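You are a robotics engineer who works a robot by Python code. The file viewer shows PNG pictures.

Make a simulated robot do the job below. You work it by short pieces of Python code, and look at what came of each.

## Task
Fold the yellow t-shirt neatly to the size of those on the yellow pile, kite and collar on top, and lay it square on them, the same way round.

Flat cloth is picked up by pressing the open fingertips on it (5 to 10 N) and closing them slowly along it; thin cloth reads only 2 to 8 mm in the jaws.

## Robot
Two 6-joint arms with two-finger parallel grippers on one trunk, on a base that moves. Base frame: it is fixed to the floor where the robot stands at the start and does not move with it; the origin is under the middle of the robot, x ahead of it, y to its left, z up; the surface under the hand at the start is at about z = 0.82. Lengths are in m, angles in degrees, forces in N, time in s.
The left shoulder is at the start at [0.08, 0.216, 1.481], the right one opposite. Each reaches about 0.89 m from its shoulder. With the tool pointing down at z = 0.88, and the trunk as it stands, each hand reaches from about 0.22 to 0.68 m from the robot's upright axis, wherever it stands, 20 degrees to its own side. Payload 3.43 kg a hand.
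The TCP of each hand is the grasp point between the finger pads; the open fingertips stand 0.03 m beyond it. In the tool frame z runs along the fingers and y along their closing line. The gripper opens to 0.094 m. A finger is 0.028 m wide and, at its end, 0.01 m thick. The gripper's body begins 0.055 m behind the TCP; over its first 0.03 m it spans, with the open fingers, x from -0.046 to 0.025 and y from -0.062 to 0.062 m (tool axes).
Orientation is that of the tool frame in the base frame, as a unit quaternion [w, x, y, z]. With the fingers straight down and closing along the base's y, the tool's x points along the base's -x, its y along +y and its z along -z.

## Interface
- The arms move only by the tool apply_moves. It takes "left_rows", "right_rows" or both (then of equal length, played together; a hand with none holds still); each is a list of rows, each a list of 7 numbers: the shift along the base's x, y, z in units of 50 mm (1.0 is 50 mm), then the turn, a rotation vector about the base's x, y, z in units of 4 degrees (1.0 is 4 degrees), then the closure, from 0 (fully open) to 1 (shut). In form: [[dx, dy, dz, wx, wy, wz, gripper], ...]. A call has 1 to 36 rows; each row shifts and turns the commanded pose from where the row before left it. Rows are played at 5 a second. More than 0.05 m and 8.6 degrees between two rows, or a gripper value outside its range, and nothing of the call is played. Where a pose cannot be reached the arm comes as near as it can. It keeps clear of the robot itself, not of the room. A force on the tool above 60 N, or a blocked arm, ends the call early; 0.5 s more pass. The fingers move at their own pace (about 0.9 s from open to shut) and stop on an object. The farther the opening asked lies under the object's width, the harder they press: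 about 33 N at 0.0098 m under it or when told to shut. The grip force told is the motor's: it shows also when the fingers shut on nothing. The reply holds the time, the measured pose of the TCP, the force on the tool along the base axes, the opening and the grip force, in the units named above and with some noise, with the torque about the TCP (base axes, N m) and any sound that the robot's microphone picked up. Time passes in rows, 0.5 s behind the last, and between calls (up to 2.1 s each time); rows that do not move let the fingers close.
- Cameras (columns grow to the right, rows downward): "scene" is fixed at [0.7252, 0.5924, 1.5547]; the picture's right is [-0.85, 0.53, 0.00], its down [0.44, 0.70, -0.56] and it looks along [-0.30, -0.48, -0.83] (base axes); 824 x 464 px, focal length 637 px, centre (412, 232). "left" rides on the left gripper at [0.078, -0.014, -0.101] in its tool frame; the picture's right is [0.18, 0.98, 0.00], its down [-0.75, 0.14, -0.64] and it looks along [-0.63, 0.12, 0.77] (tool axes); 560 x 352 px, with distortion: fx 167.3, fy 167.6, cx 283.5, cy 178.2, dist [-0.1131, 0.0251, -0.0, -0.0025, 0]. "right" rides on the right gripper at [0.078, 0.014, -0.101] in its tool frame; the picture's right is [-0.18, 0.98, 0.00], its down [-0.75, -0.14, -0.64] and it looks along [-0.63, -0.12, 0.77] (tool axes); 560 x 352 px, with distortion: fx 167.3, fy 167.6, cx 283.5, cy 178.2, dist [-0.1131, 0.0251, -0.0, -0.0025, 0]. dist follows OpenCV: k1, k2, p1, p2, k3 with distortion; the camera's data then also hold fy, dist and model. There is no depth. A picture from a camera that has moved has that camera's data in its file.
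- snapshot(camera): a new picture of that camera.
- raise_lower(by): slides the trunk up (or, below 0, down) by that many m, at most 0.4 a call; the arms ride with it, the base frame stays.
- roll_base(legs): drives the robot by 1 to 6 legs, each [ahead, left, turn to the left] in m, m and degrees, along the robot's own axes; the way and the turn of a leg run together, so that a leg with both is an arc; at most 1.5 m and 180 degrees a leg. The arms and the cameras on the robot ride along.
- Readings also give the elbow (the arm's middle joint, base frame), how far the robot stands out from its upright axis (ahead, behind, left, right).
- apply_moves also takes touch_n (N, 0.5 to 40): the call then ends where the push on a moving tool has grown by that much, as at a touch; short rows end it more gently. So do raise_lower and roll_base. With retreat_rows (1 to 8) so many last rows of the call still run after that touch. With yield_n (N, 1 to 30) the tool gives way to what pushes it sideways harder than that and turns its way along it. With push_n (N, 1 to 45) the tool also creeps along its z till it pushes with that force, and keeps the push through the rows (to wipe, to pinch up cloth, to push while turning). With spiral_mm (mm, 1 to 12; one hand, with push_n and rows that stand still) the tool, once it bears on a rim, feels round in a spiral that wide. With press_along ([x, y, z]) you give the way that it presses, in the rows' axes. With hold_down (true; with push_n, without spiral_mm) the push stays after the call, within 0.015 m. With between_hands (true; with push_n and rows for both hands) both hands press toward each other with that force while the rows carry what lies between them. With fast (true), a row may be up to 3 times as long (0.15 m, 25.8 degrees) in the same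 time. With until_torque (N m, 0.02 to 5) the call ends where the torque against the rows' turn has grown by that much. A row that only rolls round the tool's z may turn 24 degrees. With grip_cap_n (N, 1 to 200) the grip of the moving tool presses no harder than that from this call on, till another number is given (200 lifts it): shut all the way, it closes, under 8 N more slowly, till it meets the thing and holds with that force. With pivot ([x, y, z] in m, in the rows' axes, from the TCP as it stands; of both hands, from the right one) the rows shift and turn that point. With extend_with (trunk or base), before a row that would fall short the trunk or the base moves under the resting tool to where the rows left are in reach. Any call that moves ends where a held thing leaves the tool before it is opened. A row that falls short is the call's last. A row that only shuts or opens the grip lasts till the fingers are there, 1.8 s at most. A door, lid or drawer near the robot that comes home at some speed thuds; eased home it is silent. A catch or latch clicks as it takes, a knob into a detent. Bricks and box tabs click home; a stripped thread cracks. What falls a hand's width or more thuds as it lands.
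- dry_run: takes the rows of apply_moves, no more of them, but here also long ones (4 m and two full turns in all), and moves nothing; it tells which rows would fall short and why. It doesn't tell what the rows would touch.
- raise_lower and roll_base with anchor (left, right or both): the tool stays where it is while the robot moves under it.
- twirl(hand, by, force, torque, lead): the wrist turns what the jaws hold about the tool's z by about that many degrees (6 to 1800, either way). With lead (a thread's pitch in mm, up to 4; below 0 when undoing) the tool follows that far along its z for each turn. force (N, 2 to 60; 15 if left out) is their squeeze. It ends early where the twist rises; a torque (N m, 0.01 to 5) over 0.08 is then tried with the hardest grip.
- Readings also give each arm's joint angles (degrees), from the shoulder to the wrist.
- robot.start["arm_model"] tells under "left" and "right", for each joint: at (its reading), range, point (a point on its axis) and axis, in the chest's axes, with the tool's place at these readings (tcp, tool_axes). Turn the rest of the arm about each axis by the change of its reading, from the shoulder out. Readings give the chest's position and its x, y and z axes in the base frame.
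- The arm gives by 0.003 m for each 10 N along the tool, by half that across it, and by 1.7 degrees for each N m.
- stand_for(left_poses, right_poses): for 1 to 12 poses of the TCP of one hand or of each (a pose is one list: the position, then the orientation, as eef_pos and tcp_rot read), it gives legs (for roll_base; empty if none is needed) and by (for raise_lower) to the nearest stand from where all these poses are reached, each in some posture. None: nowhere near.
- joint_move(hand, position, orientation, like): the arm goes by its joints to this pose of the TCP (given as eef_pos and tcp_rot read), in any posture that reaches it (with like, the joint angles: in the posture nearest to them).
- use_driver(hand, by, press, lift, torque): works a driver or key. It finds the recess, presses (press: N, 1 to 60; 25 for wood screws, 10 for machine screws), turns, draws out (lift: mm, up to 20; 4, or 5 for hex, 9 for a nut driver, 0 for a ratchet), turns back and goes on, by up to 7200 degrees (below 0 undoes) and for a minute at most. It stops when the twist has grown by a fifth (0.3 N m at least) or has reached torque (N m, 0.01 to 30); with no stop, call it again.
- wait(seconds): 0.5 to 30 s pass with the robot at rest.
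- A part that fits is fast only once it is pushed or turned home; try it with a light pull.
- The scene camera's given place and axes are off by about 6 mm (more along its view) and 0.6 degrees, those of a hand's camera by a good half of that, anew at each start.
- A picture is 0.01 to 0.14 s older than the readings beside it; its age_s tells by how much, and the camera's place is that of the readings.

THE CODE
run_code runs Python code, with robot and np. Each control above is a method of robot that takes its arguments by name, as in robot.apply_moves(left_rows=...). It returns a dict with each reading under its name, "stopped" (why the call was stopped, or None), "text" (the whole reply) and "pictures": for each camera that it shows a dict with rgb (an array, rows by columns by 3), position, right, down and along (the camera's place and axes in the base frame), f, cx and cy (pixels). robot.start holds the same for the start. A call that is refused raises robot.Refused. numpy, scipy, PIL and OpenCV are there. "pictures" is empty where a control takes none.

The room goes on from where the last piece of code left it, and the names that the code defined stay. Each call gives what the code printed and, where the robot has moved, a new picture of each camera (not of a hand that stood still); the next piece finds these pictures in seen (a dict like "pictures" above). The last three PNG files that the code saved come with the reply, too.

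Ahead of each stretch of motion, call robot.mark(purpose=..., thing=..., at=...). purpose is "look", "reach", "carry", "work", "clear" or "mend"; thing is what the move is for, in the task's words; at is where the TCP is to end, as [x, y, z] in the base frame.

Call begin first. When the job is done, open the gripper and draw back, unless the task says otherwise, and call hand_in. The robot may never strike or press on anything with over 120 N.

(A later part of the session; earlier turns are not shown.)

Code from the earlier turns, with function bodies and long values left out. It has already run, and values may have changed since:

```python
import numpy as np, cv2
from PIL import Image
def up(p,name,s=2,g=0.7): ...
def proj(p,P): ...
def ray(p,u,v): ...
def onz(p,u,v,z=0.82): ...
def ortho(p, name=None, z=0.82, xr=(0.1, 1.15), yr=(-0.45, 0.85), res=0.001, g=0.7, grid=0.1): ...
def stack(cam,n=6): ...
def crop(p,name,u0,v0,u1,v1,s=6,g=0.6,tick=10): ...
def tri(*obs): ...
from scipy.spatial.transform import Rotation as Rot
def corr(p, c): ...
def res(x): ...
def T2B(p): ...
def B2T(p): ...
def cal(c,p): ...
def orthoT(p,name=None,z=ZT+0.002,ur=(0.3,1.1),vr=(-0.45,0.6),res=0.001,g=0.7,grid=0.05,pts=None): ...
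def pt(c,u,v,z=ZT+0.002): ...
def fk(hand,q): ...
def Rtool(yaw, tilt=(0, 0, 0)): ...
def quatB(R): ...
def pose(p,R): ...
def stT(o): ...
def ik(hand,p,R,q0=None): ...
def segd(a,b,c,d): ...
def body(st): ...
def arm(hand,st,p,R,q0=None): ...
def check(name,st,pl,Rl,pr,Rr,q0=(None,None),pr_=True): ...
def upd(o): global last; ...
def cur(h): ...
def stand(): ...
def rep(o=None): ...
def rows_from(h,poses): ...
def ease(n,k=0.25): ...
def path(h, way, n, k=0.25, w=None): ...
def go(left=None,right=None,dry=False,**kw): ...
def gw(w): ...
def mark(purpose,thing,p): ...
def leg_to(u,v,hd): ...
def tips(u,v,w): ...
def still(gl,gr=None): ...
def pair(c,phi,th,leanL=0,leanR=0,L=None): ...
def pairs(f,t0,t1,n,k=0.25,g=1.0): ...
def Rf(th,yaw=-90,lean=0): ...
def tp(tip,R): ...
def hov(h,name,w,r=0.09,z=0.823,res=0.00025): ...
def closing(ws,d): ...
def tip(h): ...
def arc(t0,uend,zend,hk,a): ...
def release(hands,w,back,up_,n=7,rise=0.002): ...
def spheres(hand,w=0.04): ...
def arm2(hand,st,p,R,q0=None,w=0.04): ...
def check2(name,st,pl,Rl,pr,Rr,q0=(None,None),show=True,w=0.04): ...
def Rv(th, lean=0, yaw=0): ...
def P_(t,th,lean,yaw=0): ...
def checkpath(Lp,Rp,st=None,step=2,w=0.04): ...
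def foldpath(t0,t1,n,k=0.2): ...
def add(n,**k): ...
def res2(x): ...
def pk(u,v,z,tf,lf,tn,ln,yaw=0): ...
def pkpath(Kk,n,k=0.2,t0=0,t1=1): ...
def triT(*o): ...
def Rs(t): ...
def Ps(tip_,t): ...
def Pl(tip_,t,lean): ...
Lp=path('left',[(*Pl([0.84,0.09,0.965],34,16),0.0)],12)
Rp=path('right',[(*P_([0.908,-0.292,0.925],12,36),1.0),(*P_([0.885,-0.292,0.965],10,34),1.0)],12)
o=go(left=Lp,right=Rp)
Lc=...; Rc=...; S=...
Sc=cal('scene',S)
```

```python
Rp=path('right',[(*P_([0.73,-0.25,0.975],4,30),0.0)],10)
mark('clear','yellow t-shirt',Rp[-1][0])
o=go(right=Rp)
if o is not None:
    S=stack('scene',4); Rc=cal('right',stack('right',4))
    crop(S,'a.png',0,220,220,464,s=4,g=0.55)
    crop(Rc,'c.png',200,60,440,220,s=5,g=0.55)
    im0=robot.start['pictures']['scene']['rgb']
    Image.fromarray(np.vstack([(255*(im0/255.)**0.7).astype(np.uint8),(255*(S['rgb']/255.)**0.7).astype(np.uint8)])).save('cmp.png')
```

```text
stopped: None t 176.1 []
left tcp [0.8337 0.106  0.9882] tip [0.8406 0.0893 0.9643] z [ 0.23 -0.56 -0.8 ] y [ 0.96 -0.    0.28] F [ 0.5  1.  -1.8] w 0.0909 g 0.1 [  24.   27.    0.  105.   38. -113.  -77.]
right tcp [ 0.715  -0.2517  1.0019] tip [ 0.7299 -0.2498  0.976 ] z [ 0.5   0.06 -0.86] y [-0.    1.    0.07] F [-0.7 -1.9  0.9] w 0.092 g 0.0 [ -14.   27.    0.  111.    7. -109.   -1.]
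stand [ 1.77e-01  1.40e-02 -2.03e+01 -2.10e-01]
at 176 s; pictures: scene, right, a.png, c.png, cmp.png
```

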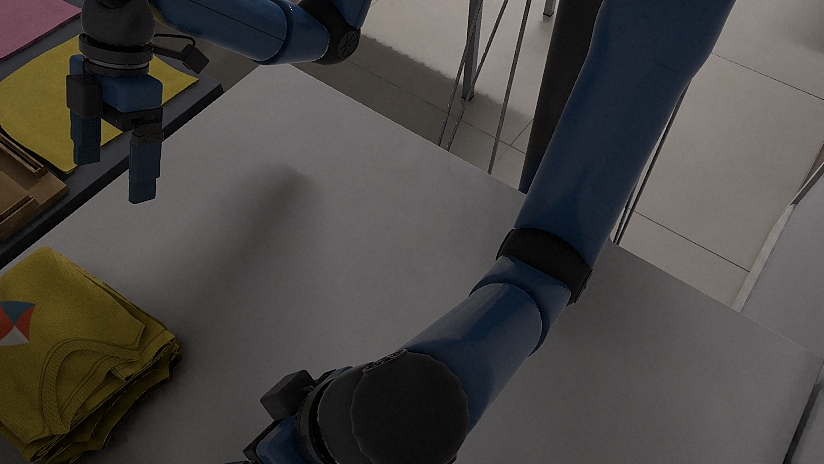

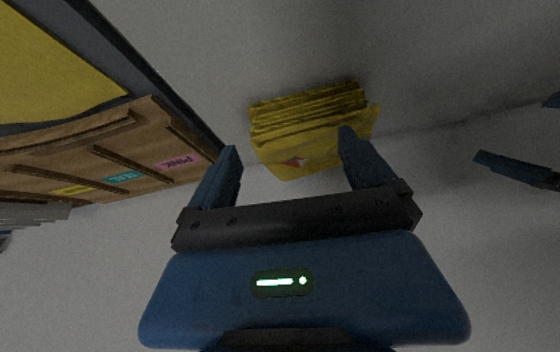

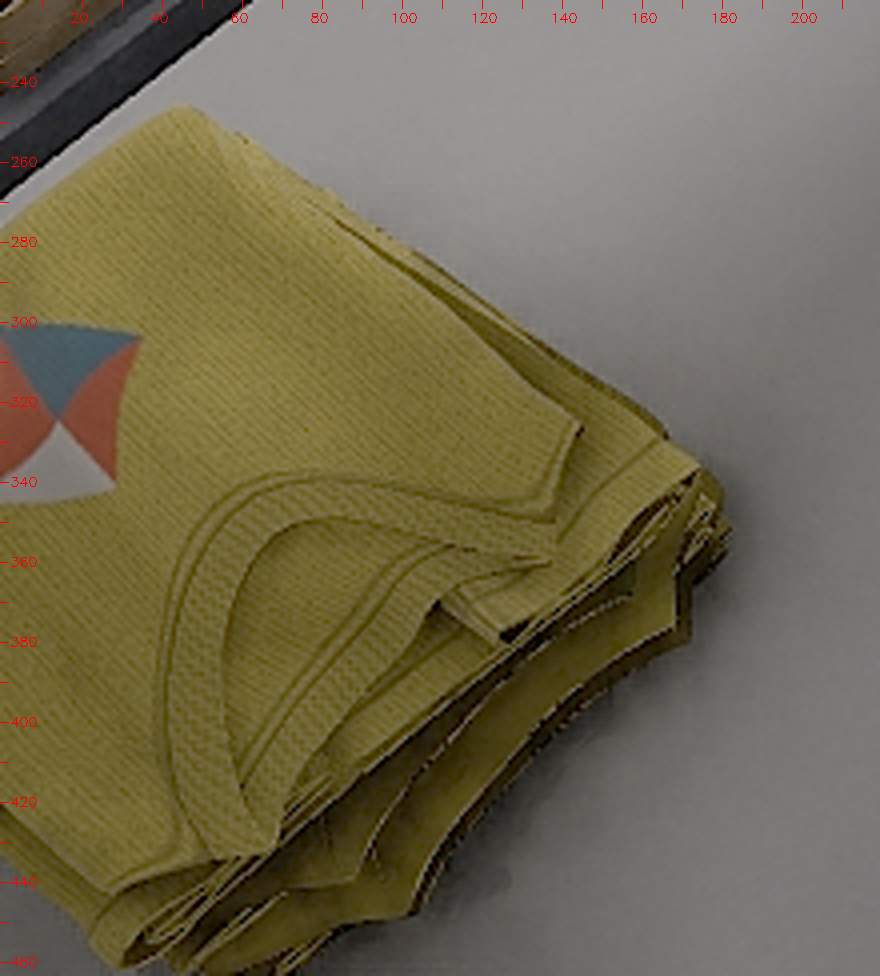

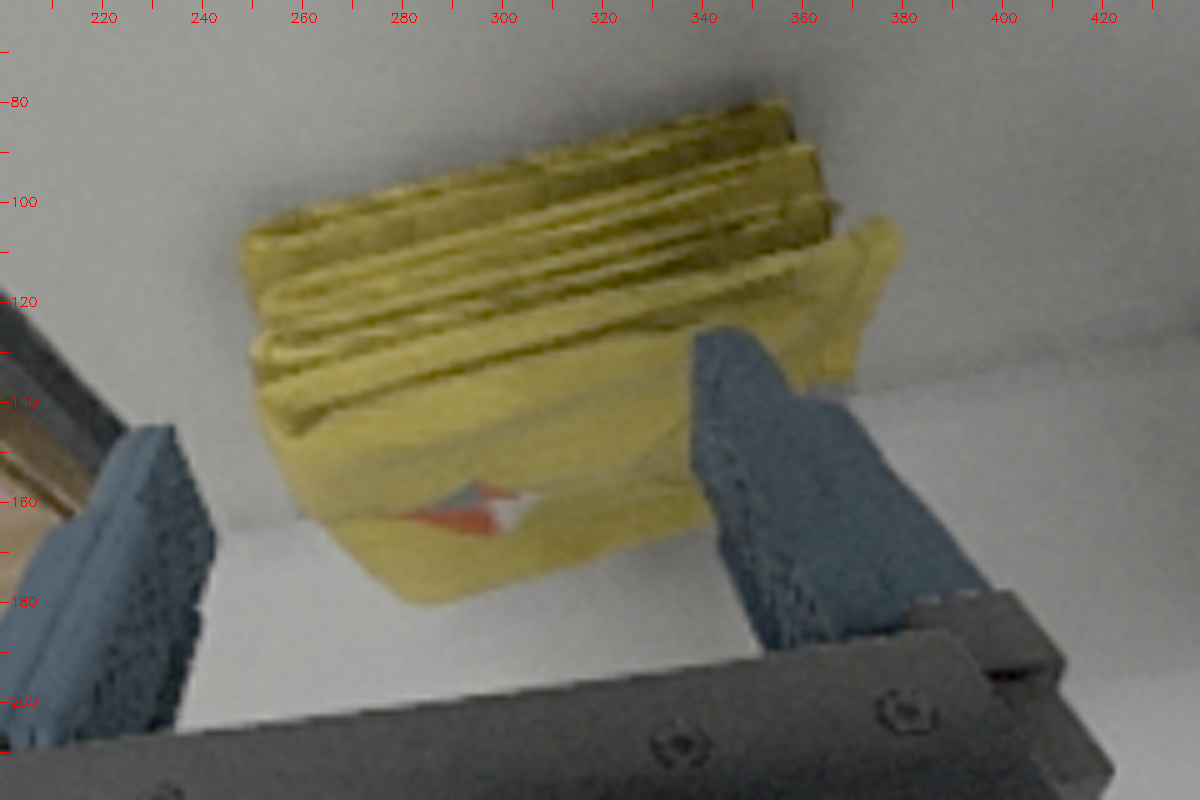

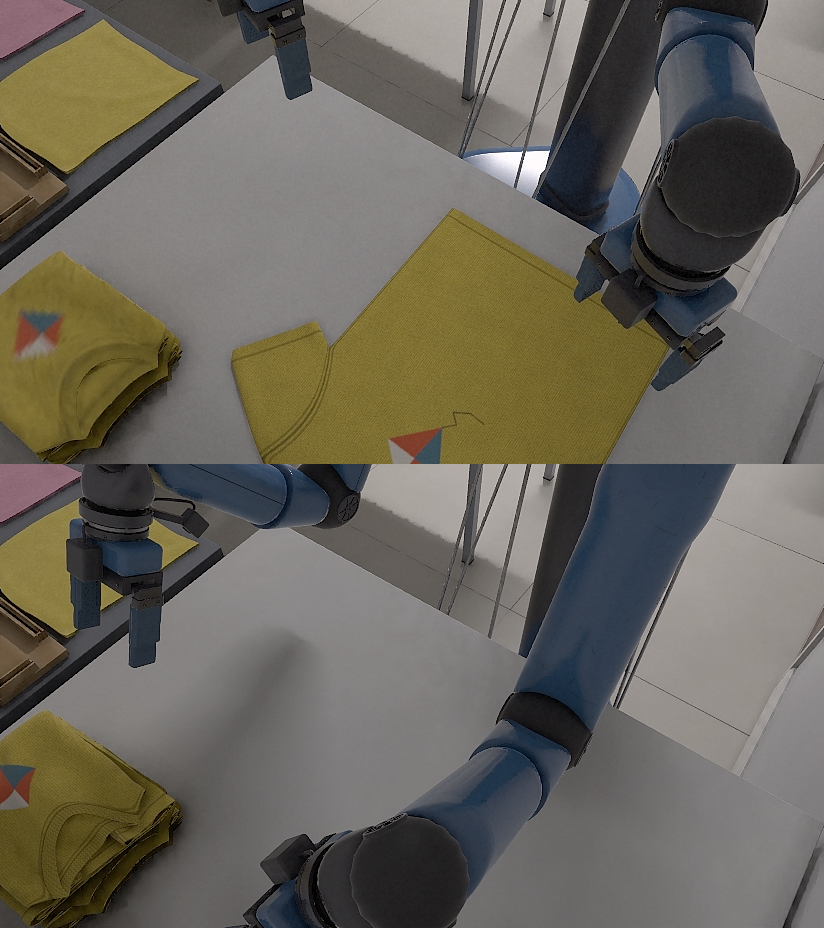

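Request:
hand_in()

```text
Handed in.
```

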